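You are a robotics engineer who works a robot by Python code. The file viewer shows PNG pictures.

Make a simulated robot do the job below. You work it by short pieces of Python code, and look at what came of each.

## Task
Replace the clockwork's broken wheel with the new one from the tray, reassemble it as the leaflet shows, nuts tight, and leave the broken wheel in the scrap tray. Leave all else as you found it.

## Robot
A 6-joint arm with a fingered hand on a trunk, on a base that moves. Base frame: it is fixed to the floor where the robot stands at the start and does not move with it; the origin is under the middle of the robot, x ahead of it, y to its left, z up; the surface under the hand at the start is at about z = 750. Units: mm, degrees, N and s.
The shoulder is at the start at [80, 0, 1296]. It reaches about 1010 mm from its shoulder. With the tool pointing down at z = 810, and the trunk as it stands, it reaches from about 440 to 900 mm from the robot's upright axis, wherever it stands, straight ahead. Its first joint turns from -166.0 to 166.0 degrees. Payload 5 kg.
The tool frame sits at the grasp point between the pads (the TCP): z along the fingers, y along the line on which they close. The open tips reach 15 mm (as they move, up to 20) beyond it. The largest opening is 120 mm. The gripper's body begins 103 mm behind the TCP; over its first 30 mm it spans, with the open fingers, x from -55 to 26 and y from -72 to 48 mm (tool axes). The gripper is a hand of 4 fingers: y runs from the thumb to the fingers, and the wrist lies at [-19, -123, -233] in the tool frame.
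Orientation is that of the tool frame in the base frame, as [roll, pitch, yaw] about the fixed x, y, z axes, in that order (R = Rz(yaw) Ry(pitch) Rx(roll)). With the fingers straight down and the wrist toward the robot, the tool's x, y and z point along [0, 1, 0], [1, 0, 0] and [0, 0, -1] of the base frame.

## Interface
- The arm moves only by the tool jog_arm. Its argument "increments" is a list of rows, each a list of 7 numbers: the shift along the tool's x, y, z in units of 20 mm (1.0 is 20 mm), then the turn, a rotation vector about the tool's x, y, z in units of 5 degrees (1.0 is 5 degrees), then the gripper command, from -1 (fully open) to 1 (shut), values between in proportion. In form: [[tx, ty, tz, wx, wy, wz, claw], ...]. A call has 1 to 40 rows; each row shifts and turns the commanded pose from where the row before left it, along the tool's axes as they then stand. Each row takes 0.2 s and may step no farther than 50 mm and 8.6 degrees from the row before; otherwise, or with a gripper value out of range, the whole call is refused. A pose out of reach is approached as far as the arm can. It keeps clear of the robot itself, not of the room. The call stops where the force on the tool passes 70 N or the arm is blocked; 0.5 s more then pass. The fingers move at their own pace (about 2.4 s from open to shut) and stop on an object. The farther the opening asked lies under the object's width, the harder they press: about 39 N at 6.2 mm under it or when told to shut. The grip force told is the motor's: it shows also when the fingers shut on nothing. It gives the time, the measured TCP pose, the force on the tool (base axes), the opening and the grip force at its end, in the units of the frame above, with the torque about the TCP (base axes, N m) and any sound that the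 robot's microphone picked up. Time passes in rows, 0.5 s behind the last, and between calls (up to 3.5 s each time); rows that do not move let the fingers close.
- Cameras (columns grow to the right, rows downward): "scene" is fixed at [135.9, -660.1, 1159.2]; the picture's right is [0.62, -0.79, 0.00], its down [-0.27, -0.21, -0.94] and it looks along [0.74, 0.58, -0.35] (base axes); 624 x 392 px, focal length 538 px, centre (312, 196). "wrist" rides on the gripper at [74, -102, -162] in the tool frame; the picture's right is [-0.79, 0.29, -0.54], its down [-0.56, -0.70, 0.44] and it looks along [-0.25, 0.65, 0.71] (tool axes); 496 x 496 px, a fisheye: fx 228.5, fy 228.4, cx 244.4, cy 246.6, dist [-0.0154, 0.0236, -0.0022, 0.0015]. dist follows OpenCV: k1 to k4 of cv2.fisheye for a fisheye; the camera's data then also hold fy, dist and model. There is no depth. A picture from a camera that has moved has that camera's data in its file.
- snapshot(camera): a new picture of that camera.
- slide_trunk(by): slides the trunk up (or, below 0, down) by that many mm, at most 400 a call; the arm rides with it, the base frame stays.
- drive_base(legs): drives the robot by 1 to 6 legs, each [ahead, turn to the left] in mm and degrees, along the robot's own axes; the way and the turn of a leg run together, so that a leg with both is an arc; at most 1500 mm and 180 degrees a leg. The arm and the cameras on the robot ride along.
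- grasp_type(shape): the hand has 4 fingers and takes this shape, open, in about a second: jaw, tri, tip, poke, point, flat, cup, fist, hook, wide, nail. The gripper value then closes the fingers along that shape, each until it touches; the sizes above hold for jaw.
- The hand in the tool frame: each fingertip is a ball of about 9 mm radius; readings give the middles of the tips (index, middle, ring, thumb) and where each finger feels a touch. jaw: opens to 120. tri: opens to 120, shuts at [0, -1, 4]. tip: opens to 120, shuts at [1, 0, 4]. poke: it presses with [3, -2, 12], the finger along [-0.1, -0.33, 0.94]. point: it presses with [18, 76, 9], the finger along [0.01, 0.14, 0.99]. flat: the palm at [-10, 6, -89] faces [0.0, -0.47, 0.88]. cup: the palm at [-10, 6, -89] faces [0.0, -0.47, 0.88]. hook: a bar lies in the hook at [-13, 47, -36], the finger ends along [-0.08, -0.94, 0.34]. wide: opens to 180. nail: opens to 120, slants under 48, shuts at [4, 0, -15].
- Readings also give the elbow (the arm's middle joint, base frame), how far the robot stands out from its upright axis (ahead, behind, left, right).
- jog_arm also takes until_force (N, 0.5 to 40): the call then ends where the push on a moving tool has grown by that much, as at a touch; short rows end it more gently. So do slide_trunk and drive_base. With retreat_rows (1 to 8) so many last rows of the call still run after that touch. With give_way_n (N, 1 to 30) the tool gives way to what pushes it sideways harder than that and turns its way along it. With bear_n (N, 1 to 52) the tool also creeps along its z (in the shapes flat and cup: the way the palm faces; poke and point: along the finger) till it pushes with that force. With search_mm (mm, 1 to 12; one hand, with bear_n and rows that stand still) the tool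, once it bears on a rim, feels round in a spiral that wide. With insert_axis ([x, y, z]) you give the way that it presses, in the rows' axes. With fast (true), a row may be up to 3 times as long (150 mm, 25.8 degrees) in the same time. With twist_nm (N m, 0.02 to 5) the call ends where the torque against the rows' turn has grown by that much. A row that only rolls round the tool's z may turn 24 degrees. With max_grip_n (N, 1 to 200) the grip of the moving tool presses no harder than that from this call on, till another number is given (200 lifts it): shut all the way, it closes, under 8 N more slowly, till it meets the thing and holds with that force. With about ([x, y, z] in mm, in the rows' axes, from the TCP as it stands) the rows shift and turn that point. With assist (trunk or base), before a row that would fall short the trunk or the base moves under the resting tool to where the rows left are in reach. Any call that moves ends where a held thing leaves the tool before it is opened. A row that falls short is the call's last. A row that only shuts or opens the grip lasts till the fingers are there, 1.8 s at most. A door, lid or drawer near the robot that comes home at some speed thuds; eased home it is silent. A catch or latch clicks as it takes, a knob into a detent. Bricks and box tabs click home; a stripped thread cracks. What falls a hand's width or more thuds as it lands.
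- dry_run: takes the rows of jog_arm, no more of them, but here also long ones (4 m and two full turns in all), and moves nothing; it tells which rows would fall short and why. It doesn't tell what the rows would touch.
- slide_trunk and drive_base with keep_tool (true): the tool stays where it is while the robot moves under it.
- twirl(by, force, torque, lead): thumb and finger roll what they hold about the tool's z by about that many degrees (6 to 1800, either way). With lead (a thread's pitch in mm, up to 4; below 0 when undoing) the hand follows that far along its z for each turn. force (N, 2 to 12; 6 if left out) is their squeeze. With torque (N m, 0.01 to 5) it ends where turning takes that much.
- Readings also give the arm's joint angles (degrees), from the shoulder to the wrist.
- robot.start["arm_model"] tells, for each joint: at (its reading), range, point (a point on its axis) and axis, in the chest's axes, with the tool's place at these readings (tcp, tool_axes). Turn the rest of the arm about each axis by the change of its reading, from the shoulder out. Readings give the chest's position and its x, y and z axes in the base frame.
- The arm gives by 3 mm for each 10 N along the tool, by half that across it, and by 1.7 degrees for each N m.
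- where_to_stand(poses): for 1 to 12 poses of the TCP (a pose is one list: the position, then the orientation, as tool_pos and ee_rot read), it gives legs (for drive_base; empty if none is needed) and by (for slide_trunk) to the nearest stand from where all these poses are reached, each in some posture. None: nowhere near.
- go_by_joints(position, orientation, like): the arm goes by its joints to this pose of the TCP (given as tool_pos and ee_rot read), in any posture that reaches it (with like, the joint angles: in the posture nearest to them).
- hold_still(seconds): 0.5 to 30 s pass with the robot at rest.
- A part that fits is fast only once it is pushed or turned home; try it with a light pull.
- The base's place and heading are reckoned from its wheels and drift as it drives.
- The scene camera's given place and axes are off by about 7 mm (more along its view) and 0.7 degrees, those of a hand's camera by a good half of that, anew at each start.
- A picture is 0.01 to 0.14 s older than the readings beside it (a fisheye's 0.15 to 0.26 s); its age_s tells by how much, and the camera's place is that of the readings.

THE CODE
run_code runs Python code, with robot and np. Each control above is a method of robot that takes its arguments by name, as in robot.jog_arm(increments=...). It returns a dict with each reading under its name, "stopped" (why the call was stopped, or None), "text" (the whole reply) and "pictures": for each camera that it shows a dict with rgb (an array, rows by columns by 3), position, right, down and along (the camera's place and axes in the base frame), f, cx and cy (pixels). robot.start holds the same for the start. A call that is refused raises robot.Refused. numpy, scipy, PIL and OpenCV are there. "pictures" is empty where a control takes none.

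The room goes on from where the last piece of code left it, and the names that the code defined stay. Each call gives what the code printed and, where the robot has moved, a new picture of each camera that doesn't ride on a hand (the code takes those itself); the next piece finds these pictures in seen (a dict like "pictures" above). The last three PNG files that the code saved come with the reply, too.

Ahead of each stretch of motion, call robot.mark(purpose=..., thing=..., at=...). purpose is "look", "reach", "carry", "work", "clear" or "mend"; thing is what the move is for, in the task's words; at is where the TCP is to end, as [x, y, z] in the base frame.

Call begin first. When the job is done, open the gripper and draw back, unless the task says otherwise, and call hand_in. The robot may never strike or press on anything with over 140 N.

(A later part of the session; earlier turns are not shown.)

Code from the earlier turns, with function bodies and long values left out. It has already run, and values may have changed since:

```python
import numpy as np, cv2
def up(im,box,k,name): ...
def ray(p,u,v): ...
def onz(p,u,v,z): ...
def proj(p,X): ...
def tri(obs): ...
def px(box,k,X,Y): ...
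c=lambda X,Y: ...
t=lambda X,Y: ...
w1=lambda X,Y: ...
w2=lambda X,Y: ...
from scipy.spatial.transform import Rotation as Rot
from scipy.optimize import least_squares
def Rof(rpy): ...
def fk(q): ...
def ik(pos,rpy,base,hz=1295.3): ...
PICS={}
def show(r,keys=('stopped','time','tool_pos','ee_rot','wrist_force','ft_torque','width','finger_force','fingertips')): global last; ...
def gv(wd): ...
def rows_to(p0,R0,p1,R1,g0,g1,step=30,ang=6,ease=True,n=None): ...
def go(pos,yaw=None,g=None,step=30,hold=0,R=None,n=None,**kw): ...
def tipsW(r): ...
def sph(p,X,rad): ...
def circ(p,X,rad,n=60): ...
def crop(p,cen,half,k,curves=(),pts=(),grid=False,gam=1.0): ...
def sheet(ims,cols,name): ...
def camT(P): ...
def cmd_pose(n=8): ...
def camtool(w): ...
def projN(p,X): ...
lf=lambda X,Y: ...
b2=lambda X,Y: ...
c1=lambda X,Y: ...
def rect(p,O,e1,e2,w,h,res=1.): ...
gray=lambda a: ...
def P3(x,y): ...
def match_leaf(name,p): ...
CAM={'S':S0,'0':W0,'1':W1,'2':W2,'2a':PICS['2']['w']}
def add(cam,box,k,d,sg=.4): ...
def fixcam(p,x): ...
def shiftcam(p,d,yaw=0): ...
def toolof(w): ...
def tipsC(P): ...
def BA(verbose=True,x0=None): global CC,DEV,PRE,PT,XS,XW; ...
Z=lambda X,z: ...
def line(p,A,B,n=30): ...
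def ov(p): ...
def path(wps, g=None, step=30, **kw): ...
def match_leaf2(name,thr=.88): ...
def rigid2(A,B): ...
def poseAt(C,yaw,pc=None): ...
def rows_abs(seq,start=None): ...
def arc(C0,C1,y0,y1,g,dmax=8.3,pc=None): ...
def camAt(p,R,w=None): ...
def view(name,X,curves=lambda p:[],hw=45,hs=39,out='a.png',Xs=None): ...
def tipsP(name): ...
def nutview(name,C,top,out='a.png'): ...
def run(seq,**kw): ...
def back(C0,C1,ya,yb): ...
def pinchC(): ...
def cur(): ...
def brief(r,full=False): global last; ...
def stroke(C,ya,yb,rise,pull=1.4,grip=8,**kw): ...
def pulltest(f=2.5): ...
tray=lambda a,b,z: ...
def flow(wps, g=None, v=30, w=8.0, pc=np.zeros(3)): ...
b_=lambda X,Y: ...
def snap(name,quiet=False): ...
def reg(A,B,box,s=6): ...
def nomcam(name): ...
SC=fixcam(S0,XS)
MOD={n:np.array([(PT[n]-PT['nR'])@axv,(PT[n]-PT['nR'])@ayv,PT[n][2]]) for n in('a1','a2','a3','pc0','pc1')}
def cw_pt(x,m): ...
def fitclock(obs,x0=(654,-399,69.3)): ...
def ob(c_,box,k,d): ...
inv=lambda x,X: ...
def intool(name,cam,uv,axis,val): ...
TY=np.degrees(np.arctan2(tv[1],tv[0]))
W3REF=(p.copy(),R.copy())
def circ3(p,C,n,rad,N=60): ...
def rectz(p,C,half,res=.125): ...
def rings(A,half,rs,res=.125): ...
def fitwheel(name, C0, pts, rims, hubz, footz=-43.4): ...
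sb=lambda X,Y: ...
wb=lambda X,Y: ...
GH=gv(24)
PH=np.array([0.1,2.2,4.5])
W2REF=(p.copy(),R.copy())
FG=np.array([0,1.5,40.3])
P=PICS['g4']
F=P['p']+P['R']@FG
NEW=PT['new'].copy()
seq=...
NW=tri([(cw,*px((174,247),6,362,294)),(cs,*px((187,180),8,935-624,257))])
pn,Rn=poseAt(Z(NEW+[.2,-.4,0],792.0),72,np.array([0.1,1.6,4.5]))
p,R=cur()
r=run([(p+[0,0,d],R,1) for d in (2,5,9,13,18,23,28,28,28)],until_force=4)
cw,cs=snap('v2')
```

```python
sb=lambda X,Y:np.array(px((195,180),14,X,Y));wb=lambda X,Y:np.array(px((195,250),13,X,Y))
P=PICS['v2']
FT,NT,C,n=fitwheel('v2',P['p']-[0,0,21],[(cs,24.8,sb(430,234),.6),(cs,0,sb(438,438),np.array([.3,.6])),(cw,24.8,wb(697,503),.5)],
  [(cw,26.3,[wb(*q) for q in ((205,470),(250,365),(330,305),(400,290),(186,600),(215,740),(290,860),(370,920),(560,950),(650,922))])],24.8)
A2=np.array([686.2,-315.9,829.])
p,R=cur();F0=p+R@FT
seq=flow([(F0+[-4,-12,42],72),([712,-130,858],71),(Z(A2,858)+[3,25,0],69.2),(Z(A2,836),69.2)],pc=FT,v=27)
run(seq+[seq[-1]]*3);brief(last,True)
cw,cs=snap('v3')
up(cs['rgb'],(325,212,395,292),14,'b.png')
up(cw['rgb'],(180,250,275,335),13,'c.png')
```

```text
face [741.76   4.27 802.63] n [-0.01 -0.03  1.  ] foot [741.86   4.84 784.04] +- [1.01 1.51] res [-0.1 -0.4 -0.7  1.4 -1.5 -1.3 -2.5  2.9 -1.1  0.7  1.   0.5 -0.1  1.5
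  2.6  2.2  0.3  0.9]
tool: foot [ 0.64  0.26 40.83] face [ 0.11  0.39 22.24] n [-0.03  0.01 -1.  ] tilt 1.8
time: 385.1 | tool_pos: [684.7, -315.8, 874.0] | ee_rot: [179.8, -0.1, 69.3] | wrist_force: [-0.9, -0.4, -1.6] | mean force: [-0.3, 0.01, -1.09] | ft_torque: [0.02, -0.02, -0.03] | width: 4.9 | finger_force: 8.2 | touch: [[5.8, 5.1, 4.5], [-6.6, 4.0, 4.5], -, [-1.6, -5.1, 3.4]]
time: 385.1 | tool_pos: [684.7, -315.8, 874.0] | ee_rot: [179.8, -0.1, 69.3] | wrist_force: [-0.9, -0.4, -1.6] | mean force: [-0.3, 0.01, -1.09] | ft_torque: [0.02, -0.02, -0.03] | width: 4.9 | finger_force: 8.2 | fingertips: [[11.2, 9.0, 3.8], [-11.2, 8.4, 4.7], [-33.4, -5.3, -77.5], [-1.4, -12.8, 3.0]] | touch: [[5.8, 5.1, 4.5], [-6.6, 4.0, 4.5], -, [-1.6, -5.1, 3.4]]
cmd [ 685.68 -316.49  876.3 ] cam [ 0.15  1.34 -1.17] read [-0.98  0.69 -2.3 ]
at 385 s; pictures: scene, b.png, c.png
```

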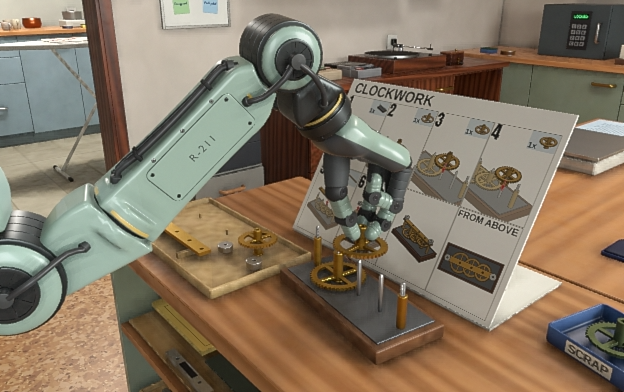

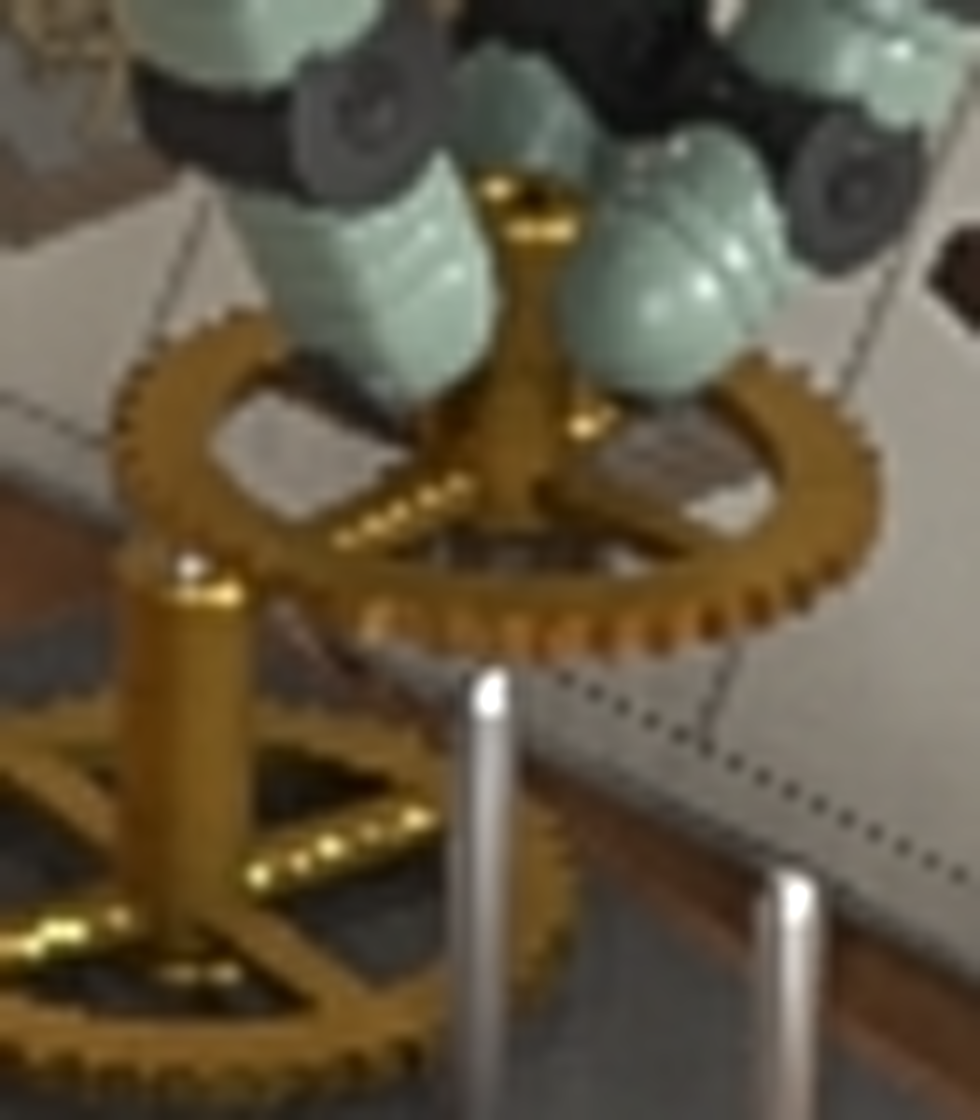

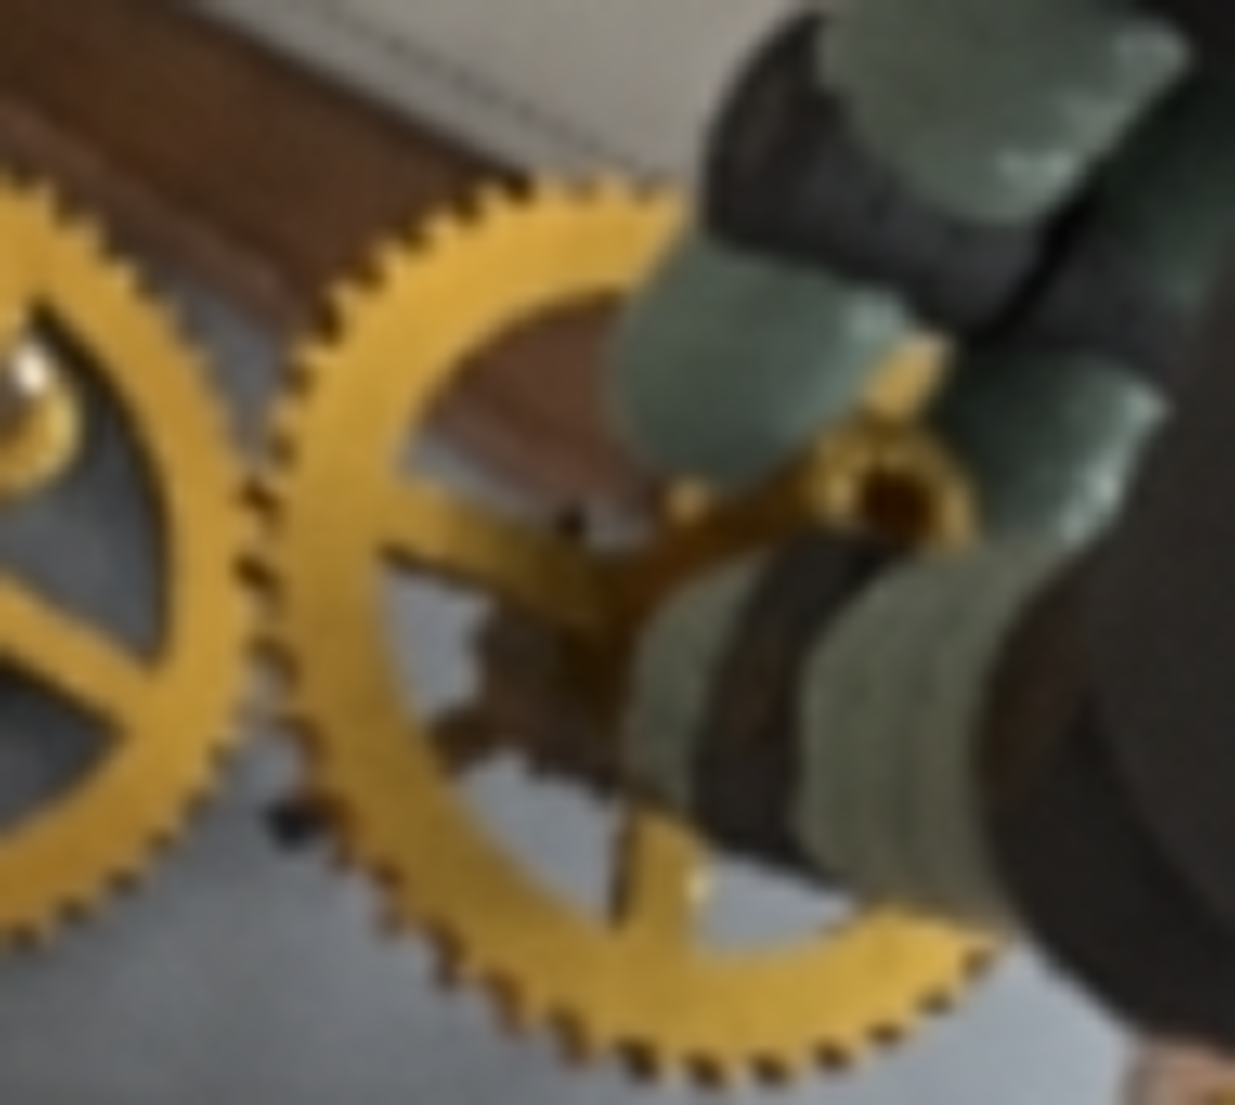

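```python
def refine(name):
    P=PICS[name];CAM['tmp']=nomcam(name);o=match_leaf2('tmp',.86)
    X=np.array([PT[a[1]] for a in o]);uv=np.array([a[2:4] for a in o]);p0,R0=P['p'],P['R']
    mk=lambda x:(p0+x[:3],Rot.from_rotvec(np.radians(x[3:])).as_matrix()@R0)
    f=lambda x:np.r_[x[:3]/1.,x[3:]/.08,((projN(camAt(*mk(x),P['w']),X)-uv)/.2).ravel()]
    s=least_squares(f,np.zeros(6),loss='soft_l1');sd=np.sqrt(np.diag(np.linalg.inv(s.jac.T@s.jac)))
    P['p'],P['R']=mk(s.x);P['cw']=camAt(P['p'],P['R'],P['w'])
    print(name,len(o),'pts; true-cmd',P['p']-P['cmd'][0],'+-',sd[:3],'rot',s.x[3:],'rms',(np.std(s.fun[6:])*.2).round(2));return P['cw']
for nm in ('b1','b2','b3','w0','w1','w2','g0','g1','g2','v2','v3'): refine(nm)
cw=PICS['v3']['cw'];cs=PICS['v3']['cs']
for i in '123': MOD['t'+i]=np.array([MOD['a'+i][0],0,828.8]);MOD['f'+i]=np.array([MOD['a'+i][0],0,774.2])
obsS=ob(SC,(325,212),14,dict(t2=(488,672),t3=(794,873),h1=(187,572)))+ob(SC,(280,190),7,dict(sL=(264,253),sR=(866,650),pc2=(1082,916),pc0=(57,548)))
obsW=ob(PICS['g0']['cw'],(110,170),5,dict(h1=(393,496),h2=(600,630),sL=(171,277),pc1=(783,1012)))+ob(PICS['w0']['cw'],(110,170),5,dict(h1=(191,367),h2=(410,515),h3=(602,641),pc1=(631,958)))+ob(cw,(180,250),13,dict(f2=(292,825)))
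CKs=fitclock(obsS);CKw=fitclock(obsW);CK=fitclock(obsS+obsW)
for x in (CKs,CKw,CK): print(cw_pt(x,MOD['t2']))
sb=lambda X,Y:np.array(px((325,212),14,X,Y));wb=lambda X,Y:np.array(px((180,250),13,X,Y))
P=PICS['v3']
FT,NT,C,n=fitwheel('v3',P['p']-[0,0,21],[(cs,24.8,sb(524,207),.4),(cs,0,sb(499,468),np.array([.25,.6])),(cw,24.8,wb(893,503),.4)],
  [(cw,26.3,[wb(*q) for q in ((400,460),(450,365),(530,305),(600,288),(378,600),(410,730),(485,855),(565,925),(760,960),(850,922))]),
   (cs,26.3,[sb(*q) for q in ((208,440),(260,520),(500,575),(640,577),(760,535),(788,480))])],24.8)
view('v3',C,lambda p:[circ3(p,C,n,36),circ3(p,C,n,26.3),circ3(p,C+24.8*n,n,6.2,16),circ3(p,C-18.6*n,n,9.3,20),line(p,cw_pt(CK,MOD['t2']),cw_pt(CK,MOD['f2']))],hw=45,hs=39)
```

```text
b1 23 pts; true-cmd [ 0.65  0.51 -1.6 ] +- [0.18 0.21 0.3 ] rot [0.06 0.03 0.03] rms 0.06
b2 22 pts; true-cmd [ 0.99  0.3  -1.11] +- [0.19 0.22 0.28] rot [-0.02  0.03 -0.04] rms 0.1
b3 24 pts; true-cmd [ 0.19 -0.74  0.23] +- [0.18 0.24 0.29] rot [-0.02 -0.04 -0.08] rms 0.15
w0 25 pts; true-cmd [ 0.36  0.86 -0.99] +- [0.19 0.3  0.28] rot [-0.   -0.01  0.27] rms 0.09
w1 21 pts; true-cmd [-0.08  0.62  1.64] +- [0.23 0.25 0.4 ] rot [ 0.01 -0.1  -0.05] rms 0.09
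w2 26 pts; true-cmd [1.16 0.58 1.18] +- [0.18 0.24 0.36] rot [-0.01 -0.08 -0.02] rms 0.08
g0 22 pts; true-cmd [-0.65  0.03 -0.98] +- [0.18 0.21 0.29] rot [ 0.05  0.02 -0.01] rms 0.05
g1 22 pts; true-cmd [ 0.63  1.28 -0.25] +- [0.2  0.21 0.31] rot [-0.05  0.06  0.03] rms 0.09
g2 25 pts; true-cmd [-0.01 -0.03 -3.85] +- [0.17 0.23 0.29] rot [-0.09  0.02  0.02] rms 0.09
v2 11 pts; true-cmd [0.84 0.3  1.32] +- [0.57 0.46 0.38] rot [ 0.02 -0.04 -0.02] rms 0.06
v3 25 pts; true-cmd [ 0.05  1.84 -1.6 ] +- [0.18 0.23 0.33] rot [ 0.03 -0.06  0.01] rms 0.09
clock [ 655.49 -398.18   69.51] res {'t2s': array([-0. , -0.2]), 't3s': array([-0., -0.]), 'h1s': array([ 0.1, -0.2]), 'sLs': array([0. , 0.3]), 'sRs': array([-0.1, -0.5]), 'pc2s': array([0. , 0.4]), 'pc0s': array([-0. ,  0.3])}
clock [ 654.68 -398.13   69.19] res {'h1w': array([ 0.1, -0.1]), 'h2w': array([-0.5,  0.3]), 'sLw': array([0.6, 0.1]), 'pc1w': array([ 0.6, -0. ]), 'h3w': array([-0.2,  0.2]), 'f2w': array([-0.3, -0.2])}
clock [ 654.9  -398.2    69.31] res {'t2s': array([-0. , -0.1]), 't3s': array([-0.1,  0.1]), 'h1s': array([ 0.1, -0.1]), 'sLs': array([0.2, 0.3]), 'sRs': array([-0.3, -0.3]), 'pc2s': array([-0.1,  0.6]), 'pc0s': array([0.1, 0.3]), 'h1w': array([ 0.1, -0.1]), 'h2w': array([-0.5,  0.3]), 'sLw': array([0.5, 0.2]), 'pc1w': array([ 0.7, -0.2]), 'h3w': array([-0.1,  0. ]), 'f2w': array([-0.3, -0.2])}
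[ 686.52 -315.15  828.8 ]
[ 686.18 -315.27  828.8 ]
[ 686.23 -315.27  828.8 ]
face [ 686.52 -315.44  851.05] n [ 0.03 -0.03  1.  ] foot [ 686.02 -314.96  832.46] +- [0.88 0.7 ] res [ 0.3 -0.3 -1.6  2.4 -0.4 -0.9 -4.   2.2 -0.4  0.6  1.7  2.2  0.6  1.3
  2.8  3.6  2.1  1.2  2.3  2.6 -3.2  0.4  2.2  2.2]
tool: foot [-0.26  0.24 42.24] face [-0.5   0.94 23.66] n [-0.01  0.04 -1.  ] tilt 2.1
at 385 s; pictures: a.png
```

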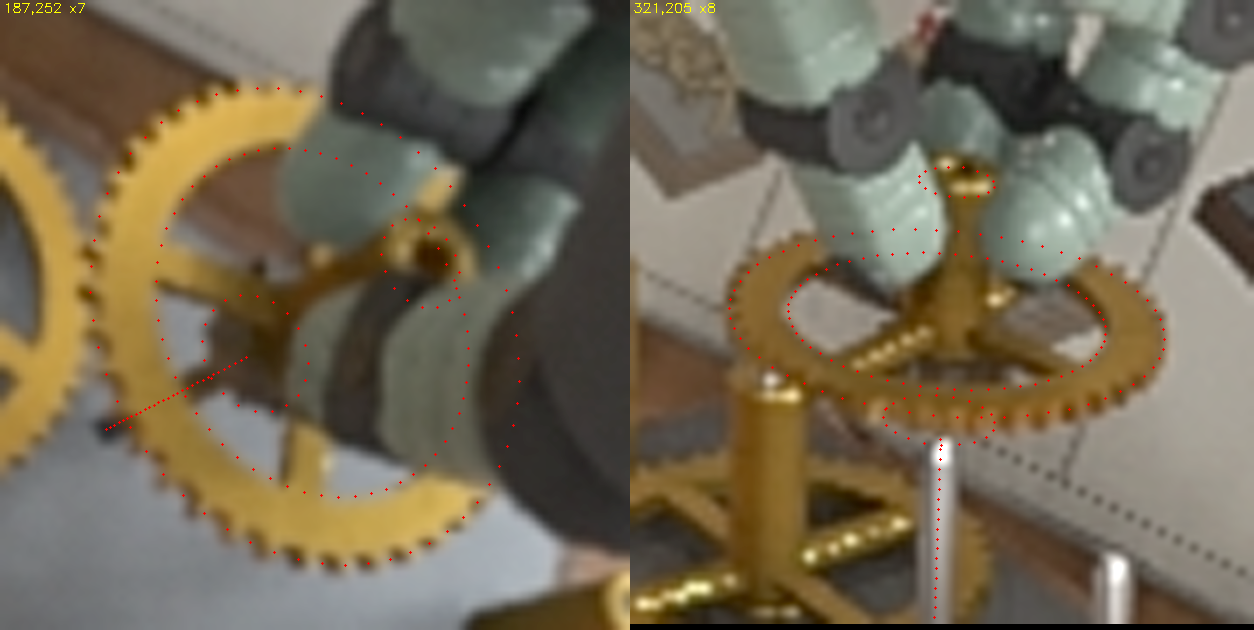

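```python
for hz,ri in ((26,26.8),(27,27),(28,27)):
    FT,NT,C,n=fitwheel('v3',P['p']-[0,0,21],[(cs,hz,sb(524,207),.4),(cs,0,sb(499,468),np.array([.25,.6])),(cw,hz,wb(893,503),.4)],
  [(cw,ri,[wb(*q) for q in ((400,460),(450,365),(530,305),(600,288),(378,600),(410,730),(485,855),(565,925),(760,960),(850,922))]),
   (cs,ri,[sb(*q) for q in ((208,440),(260,520),(500,575),(640,577),(760,535),(788,480))])],hz)
hz=27;FT,NT,C,n=fitwheel('v3',P['p']-[0,0,21],[(cs,hz,sb(524,207),.4),(cs,0,sb(499,468),np.array([.25,.6])),(cw,hz,wb(893,503),.4)],
  [(cw,27,[wb(*q) for q in ((400,460),(450,365),(530,305),(600,288),(378,600),(410,730),(485,855),(565,925),(760,960),(850,922))]),
   (cs,27,[sb(*q) for q in ((208,440),(260,520),(640,577),(760,535),(788,480))])],hz)
view('v3',C,lambda p:[circ3(p,C,n,36),circ3(p,C,n,27),circ3(p,C+hz*n,n,6.2,16),circ3(p,C-16.4*n,n,9.3,20),line(p,cw_pt(CK,MOD['t2']),cw_pt(CK,MOD['f2']))],hw=45,hs=39)
```

```text
face [ 686.44 -315.61  851.26] n [ 0.03 -0.02  1.  ] foot [ 685.94 -315.2   833.87] +- [0.56 0.51] res [ 0.4 -0.3 -1.2 -0.  -0.1 -1.1 -1.5  1.2 -1.   0.   1.   1.4  0.1  0.7
  2.1  2.8  0.9 -0.2  1.5  2.1 -3.5  0.   1.3  1. ]
tool: foot [-0.51  0.26 40.83] face [-0.68  0.93 23.45] n [-0.01  0.04 -1.  ] tilt 2.1
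face [ 686.41 -315.7   851.17] n [ 0.03 -0.02  1.  ] foot [ 685.93 -315.43  834.78] +- [0.48 0.43] res [ 0.4 -0.2 -1.3 -1.6  0.1 -0.9 -0.3  0.4 -1.4 -0.2  0.8  1.2 -0.4  0.1
  1.5  2.2  0.4 -0.8  1.2  1.3 -3.9 -0.2  0.9  0.4]
tool: foot [-0.73  0.34 39.93] face [-0.78  0.93 23.54] n [-0.    0.04 -1.  ] tilt 1.9
face [ 686.41 -315.72  851.03] n [ 0.02 -0.01  1.  ] foot [ 686.02 -315.6   835.63] +- [0.46 0.41] res [ 0.3 -0.1 -1.7 -3.2  0.1 -0.8  0.6 -0.2 -1.5 -0.2  0.9  1.3 -0.8 -0.3
  1.1  1.9  0.3 -0.8  1.4  0.5 -4.4 -0.3  1.   0.4]
tool: foot [-0.85  0.48 39.07] face [-0.8   0.93 23.68] n [ 0.    0.03 -1.  ] tilt 1.5
face [ 686.47 -315.68  851.03] n [ 0.02 -0.02  1.  ] foot [ 686.17 -315.33  834.64] +- [0.45 0.45] res [ 0.2 -0.3 -1.4 -1.2  0.1 -0.8 -0.2  1.1 -1.4 -0.3  0.6  1.  -0.5 -0.
  1.3  2.   0.4 -0.5  1.3  0.6 -1.5  0.5  0.4]
tool: foot [-0.55  0.52 40.07] face [-0.74  0.98 23.68] n [-0.01  0.03 -1.  ] tilt 1.6
at 385 s; pictures: a.png
```

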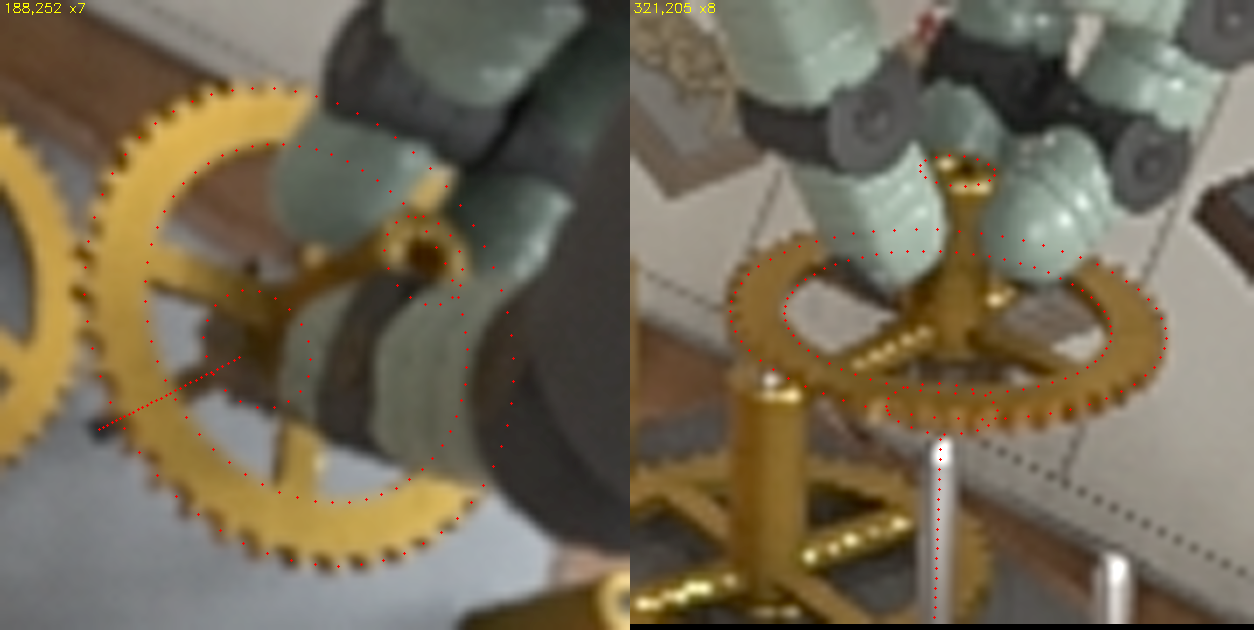

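```python
def upright(n):
    a=np.cross(n,[0,0,1.]);return Rot.from_rotvec(a/np.linalg.norm(a)*np.arcsin(np.linalg.norm(a)))
p,R=cur();F0=p+R@FT;R1=upright(n).as_matrix()@R;q=F0-R1@FT
r=run([(q-[0,0,d],R1,1) for d in (1.5,3.5,5.5,7.5,10,13,16,20,20)],until_force=2.5);brief(r,True)
snap('v4');cw=refine('v4');P=PICS['v4'];F=P['p']+P['R']@FT;n=P['R']@NT;C=F+16.4*n;print(F,n)
view('v4',C,lambda p:[circ3(p,C,n,36),circ3(p,C,n,27),circ3(p,C+hz*n,n,6.2,16),line(p,cw_pt(CK,MOD['t2']),cw_pt(CK,MOD['f2']))],hw=45,hs=39)
```

```text
time: 387.0 | tool_pos: [684.3, -314.5, 856.1] | ee_rot: [178.8, 0.6, 69.3] | wrist_force: [0.2, -0.8, -1.9] | ft_torque: [-0.04, -0.03, 0.01] | width: 4.4 | finger_force: 8.3 | touch: [[6.7, 4.8, 5.0], [-6.2, 3.6, 4.3], -, [-1.5, -4.7, 3.5]]
time: 387.0 | tool_pos: [684.3, -314.5, 856.1] | ee_rot: [178.8, 0.6, 69.3] | wrist_force: [0.2, -0.8, -1.9] | ft_torque: [-0.04, -0.03, 0.01] | width: 4.4 | finger_force: 8.3 | fingertips: [[10.5, 8.2, 4.9], [-12.2, 8.9, 3.7], [-33.4, -5.3, -77.5], [-1.4, -12.8, 3.0]] | touch: [[6.7, 4.8, 5.0], [-6.2, 3.6, 4.3], -, [-1.5, -4.7, 3.5]]
cmd [ 685.35 -315.19  856.44] cam [-0.11  1.28  0.88] read [-1.05  0.69 -0.34]
v4 25 pts; true-cmd [-0.1   0.9   1.39] +- [0.18 0.21 0.3 ] rot [ 0.02 -0.04 -0.01] rms 0.07
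[ 686.3  -315.7   817.79] [ 0. -0.  1.]
at 387 s; pictures: scene, a.png
```

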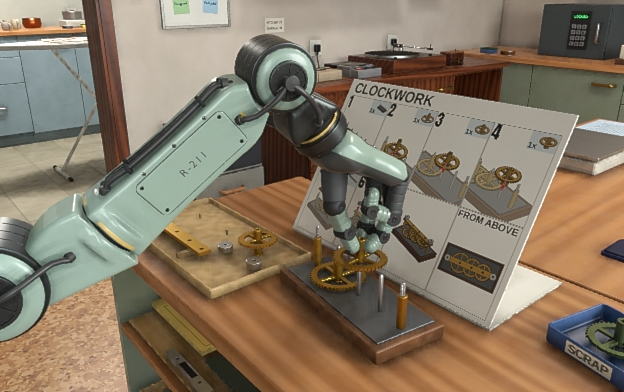

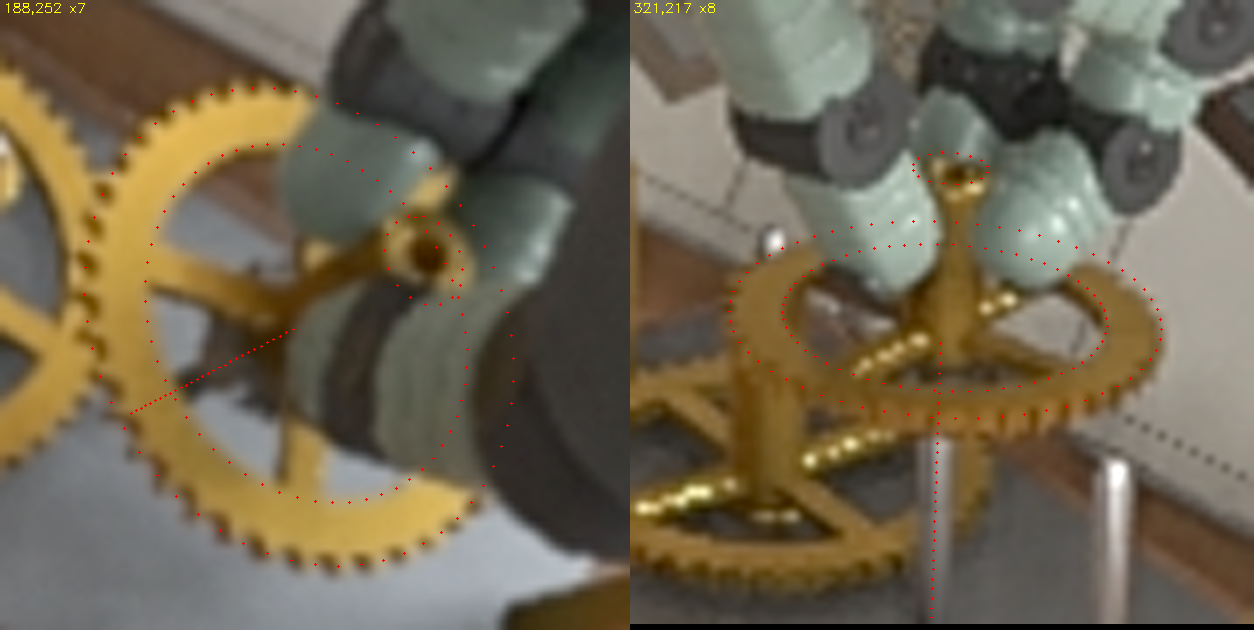

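```python
p,R=cur()
robot.mark(purpose='work',thing='new wheel: seat it on the middle arbor',at=[float(v) for v in Z(p,814)])
r=run([(Z(p,z),R,1) for z in (852,847,842,837,832,828,825,822,820,818,816,814,812,810)],until_force=2.5);brief(r,True)
snap('v5');cw=refine('v5');P=PICS['v5'];F=P['p']+P['R']@FT;n=P['R']@NT;C=F+16.4*n;print(F,n)
A2=cw_pt(CK,MOD['t2'])
view('v5',C,lambda p:[circ(p,Z(A2,817.7),6.2,16),circ(p,Z(A2,791),36)],hw=45,hs=39)
```

```text
time: 390.2 | tool_pos: [684.7, -315.5, 814.6] | ee_rot: [178.7, 0.6, 69.3] | wrist_force: [-1.0, 0.5, 0.8] | ft_torque: [0.02, -0.01, -0.04] | width: 4.3 | finger_force: 7.8 | touch: [[6.1, 4.7, 5.3], [-5.8, 3.9, 3.8], -, [-1.8, -4.7, 3.3]] | stopped in row 13: the force on the tool changed by as much as was asked; the commanded pose now lies on the row's line, as far along as the tool got
time: 390.2 | tool_pos: [684.7, -315.5, 814.6] | ee_rot: [178.7, 0.6, 69.3] | wrist_force: [-1.0, 0.5, 0.8] | ft_torque: [0.02, -0.01, -0.04] | width: 4.3 | finger_force: 7.8 | fingertips: [[10.5, 8.2, 4.9], [-12.0, 8.8, 3.6], [-33.4, -5.3, -77.5], [-1.4, -12.8, 3.0]] | touch: [[6.1, 4.7, 5.3], [-5.8, 3.9, 3.8], -, [-1.8, -4.7, 3.3]] | stopped in row 13: the force on the tool changed by as much as was asked; the commanded pose now lies on the row's line, as far along as the tool got
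cmd [ 684.99 -315.12  815.76] cam [-0.47  0.47 -0.17] read [-0.29 -0.38 -1.16]
v5 22 pts; true-cmd [-0.14  0.83 -0.51] +- [0.19 0.2  0.26] rot [0.01 0.02 0.  ] rms 0.07
[ 685.87 -315.72  775.2 ] [ 0. -0.  1.]
at 390 s; pictures: scene, a.png
```

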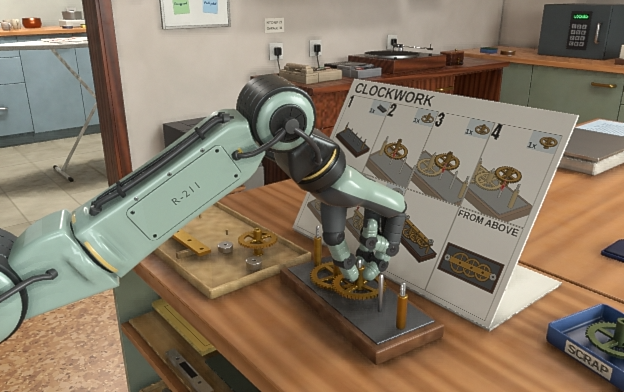

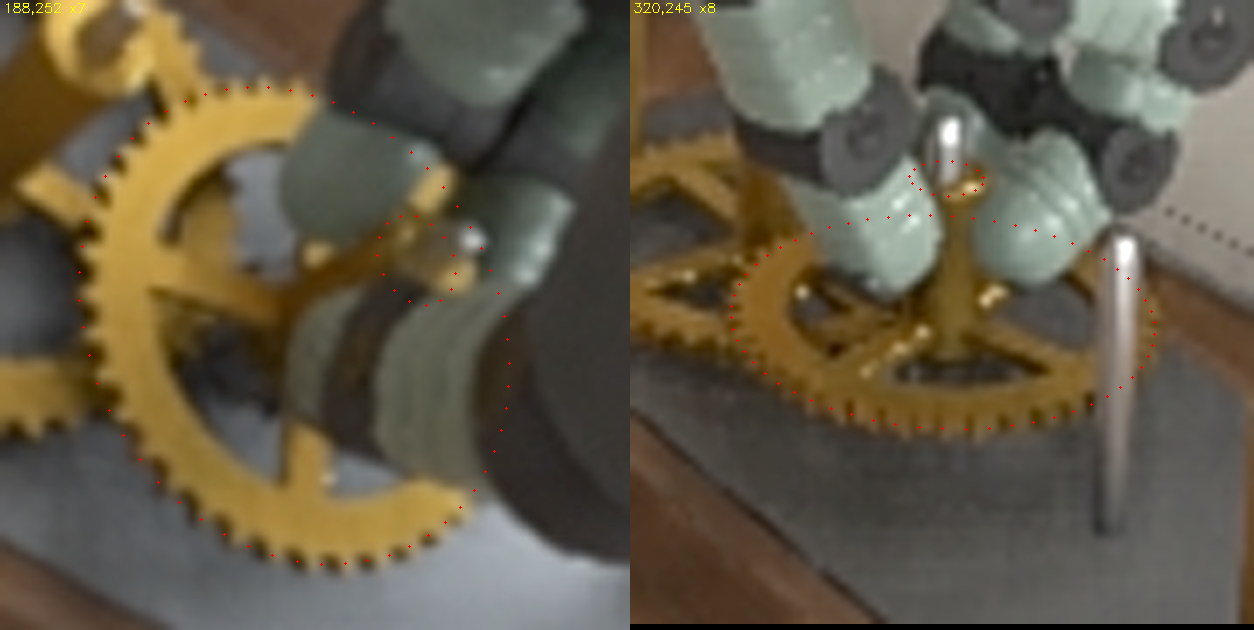

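```python
p,R=cur()
robot.mark(purpose='clear',thing='new wheel, seated',at=[float(v) for v in p+[0,0,40]])
Rv=Rof([180,0,69.3])
run([(p,R,gv(12)),(p+[0,0,1],R,GH),(p+[0,0,7],R,GH),(p+[0,0,19],R,GH),(p+[0,1,38],Rv,GH)])
W3=np.array([719.6,-92.7,799.4]);PH3=np.array([0,1.8,4.5])
robot.mark(purpose='reach',thing='right wheel, by its hub',at=[float(v) for v in poseAt(Z(W3,795.5),TY,PH3)[0]])
seq=flow([([688,-270,862],71),([706,-150,856],75),(Z(W3,832)+[-1,-6,0],TY),(Z(W3,815),TY)],pc=PH3,v=28,g=gv(20))
run(seq+[seq[-1]]*2)
snap('x0');cw=refine('x0');cs=PICS['x0']['cs']
view('x0',Z(W3,790),lambda p:[circ(p,W3,6.2,20),circ(p,Z(W3,783.8),32.5,50),circ(p,Z(W3,783.8),22.7,50)],hw=52,hs=39)
up(cs['rgb'],(295,225,435,345),8,'b.png')
```

```text
time: 392.2 | tool_pos: [684.0, -314.0, 852.5] | ee_rot: [179.6, -0.1, 69.3] | wrist_force: [0.4, -0.1, 0.6] | ft_torque: [0.03, 0.03, -0.01] | width: 26.4 | finger_force: 0.0
time: 394.9 | tool_pos: [717.6, -91.3, 822.4] | ee_rot: [179.8, 0.0, 77.4] | wrist_force: [0.6, -0.1, 0.0] | mean force: [0.07, 0.45, -0.39] | ft_torque: [-0.01, 0.01, 0.01] | width: 20.2 | finger_force: 0.1
cmd [717.84 -92.01 819.56] cam [-0.86  1.34  1.95] read [-0.24  0.71  2.84]
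x0 15 pts; true-cmd [-0.1   0.93  0.99] +- [0.41 0.27 0.32] rot [-0.02 -0.02 -0.02] rms 0.08
at 395 s; pictures: scene, a.png, b.png
```

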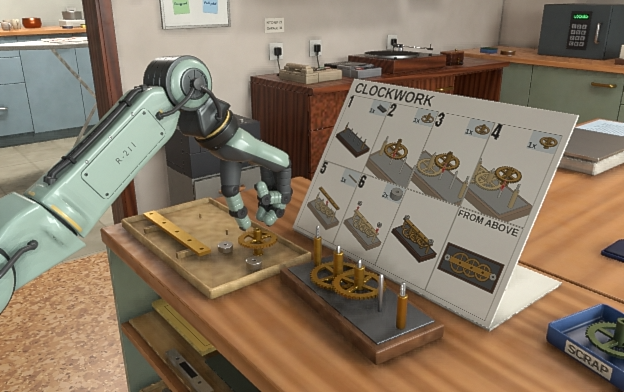

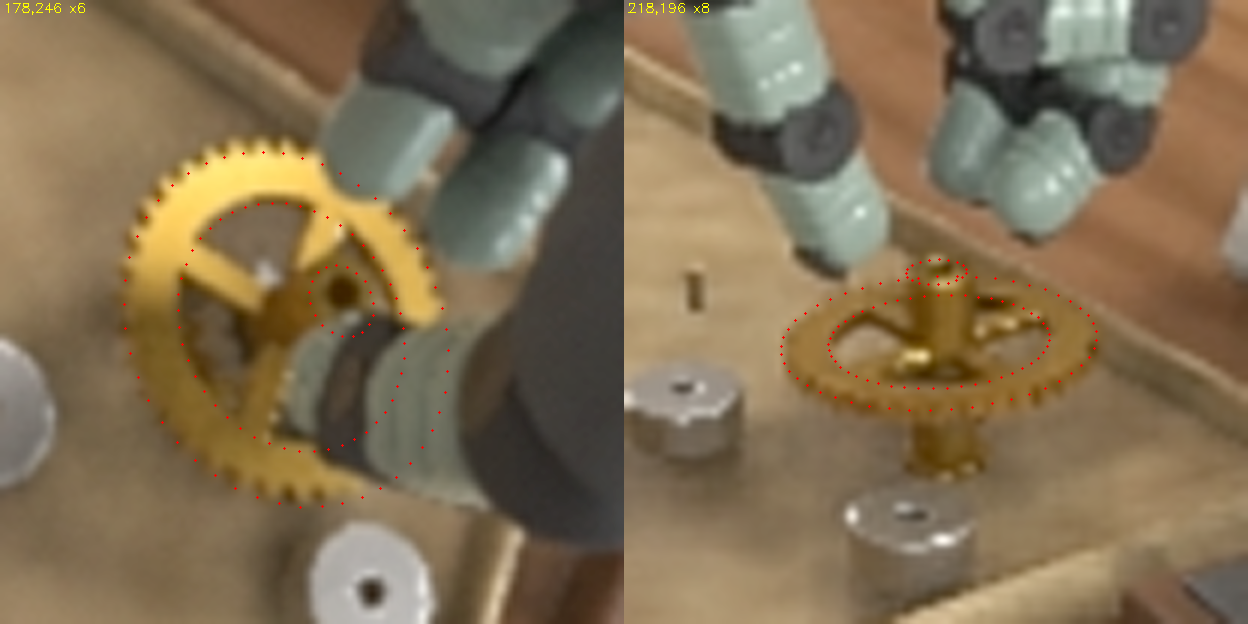

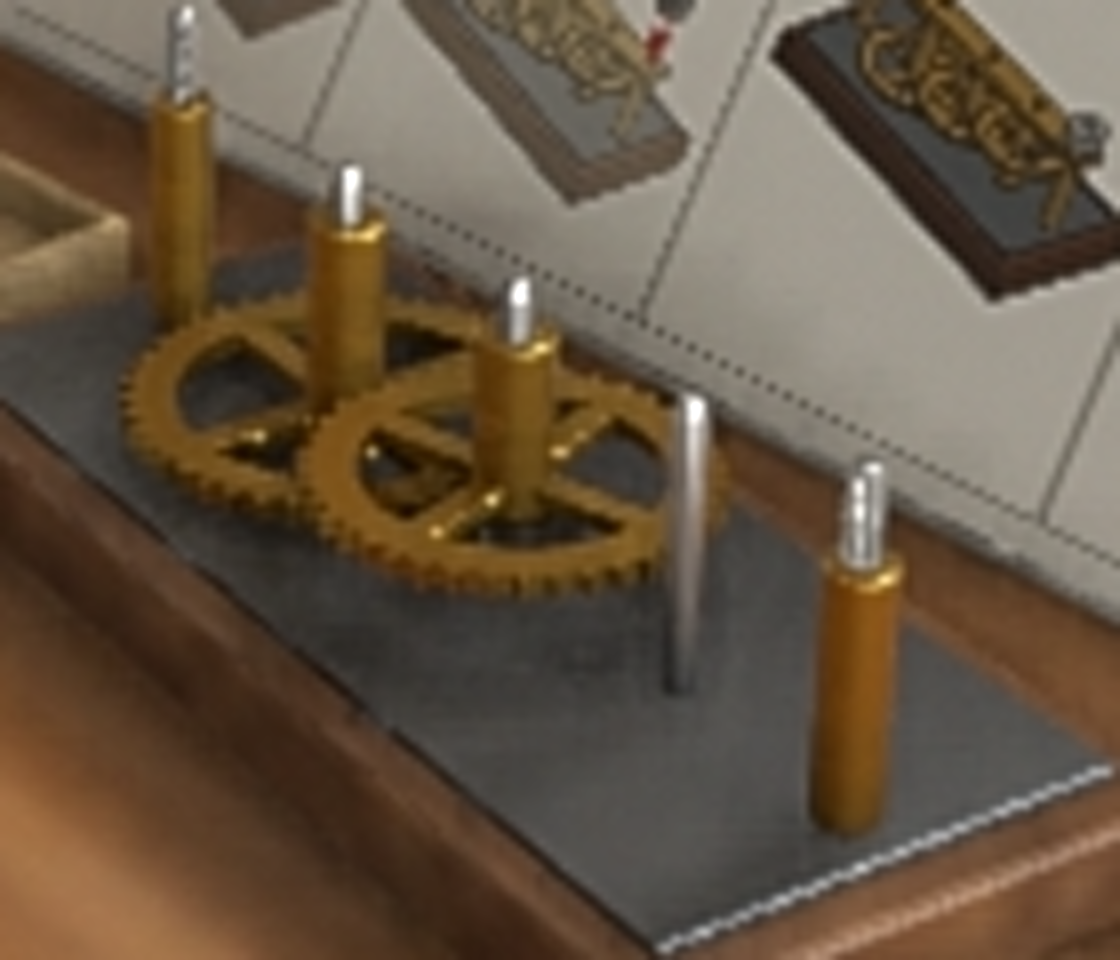

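```python
X,e=tri([(cw,*px((178,246),6,343,292)),(cs,*px((218,196),8,941-624,269))]);print(X,e)
P=PICS['x0'];off=P['p']-P['cmd'][0];off[2]=0
pn,Rn=poseAt(Z(X,X[2]-4.2),TY,PH3);pn=pn-.6*off;print(pn)
run([(Z(pn,z),Rn,gv(20)) for z in (814,808,803,pn[2],pn[2])],until_force=3);brief(last,True)
r=run([(pn,Rn,1)]*5,max_grip_n=8);brief(r,True)
snap('x1')
p,R=cur()
robot.mark(purpose='carry',thing='right wheel to its arbor',at=[float(v) for v in W3REF[0]])
r=run([(p+[0,0,d],R,1) for d in (2,5,9,13,18,23,28,28,28)],until_force=4);brief(r,True)
cw,cs=snap('x2')
view('x2',Z(X,810),lambda p:[],hw=45,hs=31)
```

```text
[721.13 -92.69 799.41] [0.02, 0.02]
[719.43 -92.86 799.71]
time: 396.4 | tool_pos: [720.0, -93.2, 801.1] | ee_rot: [179.9, 0.0, 77.4] | wrist_force: [-0.5, 0.0, 0.6] | ft_torque: [0.0, 0.01, -0.01] | width: 20.2 | finger_force: 0.1
time: 396.4 | tool_pos: [720.0, -93.2, 801.1] | ee_rot: [179.9, 0.0, 77.4] | wrist_force: [-0.5, 0.0, 0.6] | ft_torque: [0.0, 0.01, -0.01] | width: 20.2 | finger_force: 0.1 | fingertips: [[10.5, 18.2, 5.4], [-11.2, 18.5, 4.0], [-33.0, -8.0, -65.2], [0.5, -20.3, 3.3]]
time: 397.8 | tool_pos: [720.1, -93.2, 801.2] | ee_rot: [179.9, 0.0, 77.4] | wrist_force: [0.5, -1.0, 0.5] | mean force: [-0.06, 0.07, 0.05] | ft_torque: [0.03, -0.02, -0.01] | width: 5.1 | finger_force: 4.7 | touch: [[6.0, 4.7, 5.0], [-4.4, 3.5, 4.7], -, [-0.8, -6.4, 2.7]]
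time: 397.8 | tool_pos: [720.1, -93.2, 801.2] | ee_rot: [179.9, 0.0, 77.4] | wrist_force: [0.5, -1.0, 0.5] | mean force: [-0.06, 0.07, 0.05] | ft_torque: [0.03, -0.02, -0.01] | width: 5.1 | finger_force: 4.7 | fingertips: [[12.5, 10.2, 4.4], [-11.0, 7.5, 4.3], [-32.8, -8.6, -68.4], [-0.2, -14.0, 3.0]] | touch: [[6.0, 4.7, 5.0], [-4.4, 3.5, 4.7], -, [-0.8, -6.4, 2.7]]
cmd [719.19 -92.97 799.25] cam [-0.41  0.44  1.12] read [ 0.91 -0.23  1.95]
time: 399.7 | tool_pos: [719.8, -92.3, 828.8] | ee_rot: [179.9, 0.0, 77.4] | wrist_force: [-0.1, -0.1, -1.2] | mean force: [-0.27, -0.05, -1.24] | ft_torque: [0.0, 0.02, -0.01] | width: 2.8 | finger_force: 7.7 | touch: [[6.0, 4.6, 5.2], [-5.6, 2.9, 3.9], -, [-0.1, -6.1, 3.9]]
time: 399.7 | tool_pos: [719.8, -92.3, 828.8] | ee_rot: [179.9, 0.0, 77.4] | wrist_force: [-0.1, -0.1, -1.2] | mean force: [-0.27, -0.05, -1.24] | ft_torque: [0.0, 0.02, -0.01] | width: 2.8 | finger_force: 7.7 | fingertips: [[11.0, 10.1, 5.0], [-11.8, 6.5, 3.8], [-33.1, -5.0, -77.5], [-0.2, -14.0, 3.0]] | touch: [[6.0, 4.6, 5.2], [-5.6, 2.9, 3.9], -, [-0.1, -6.1, 3.9]]
cmd [718.97 -92.88 827.26] cam [1.34 1.24 0.91] read [0.83 0.58 1.54]
at 400 s; pictures: scene, a.png
```

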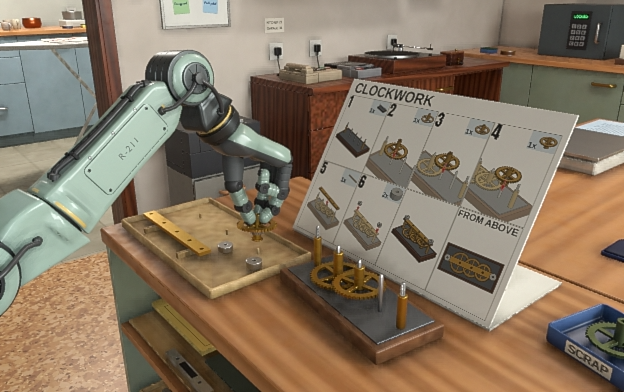

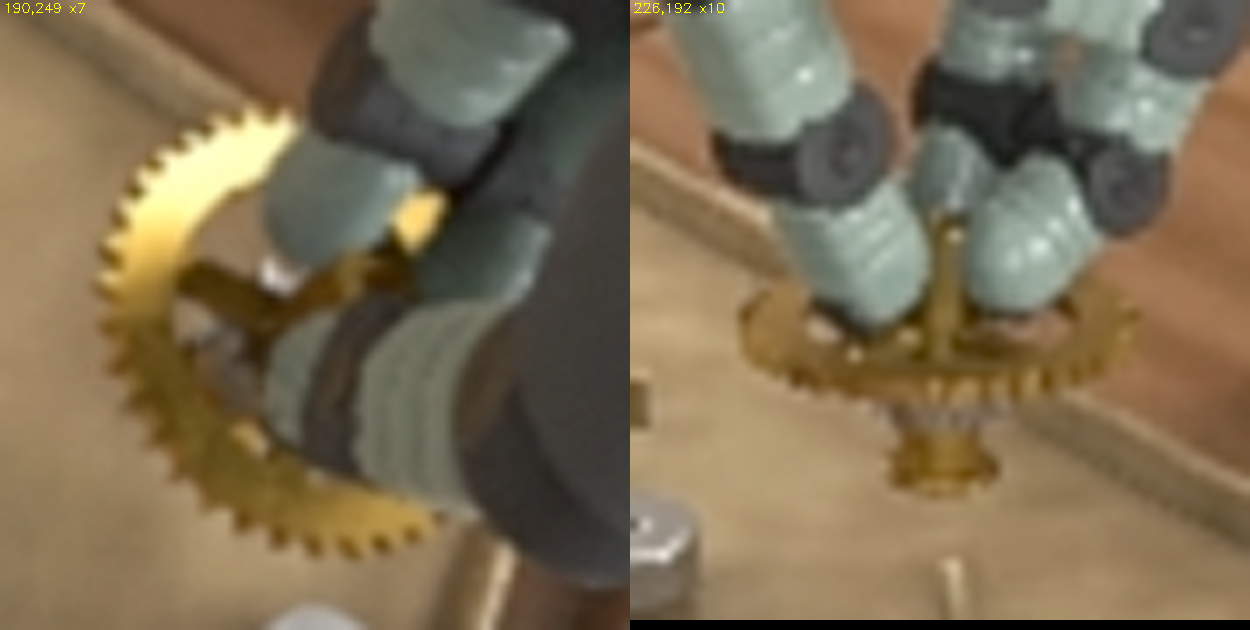

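```python
cw=refine('x2')
up(cs['rgb'],(228,202,288,257),16,'b.png')
up(cw['rgb'],(195,255,270,335),14,'c.png')
sheet([crop(PICS[n_]['cw'],(237,295),42,7,gam=.8) for n_ in ('w3','x1','x2')],3,'a.png')
```

```text
x2 15 pts; true-cmd [0.8  0.61 0.14] +- [0.41 0.26 0.33] rot [ 0.02 -0.02 -0.01] rms 0.08
at 400 s; pictures: b.png, c.png, a.png
```

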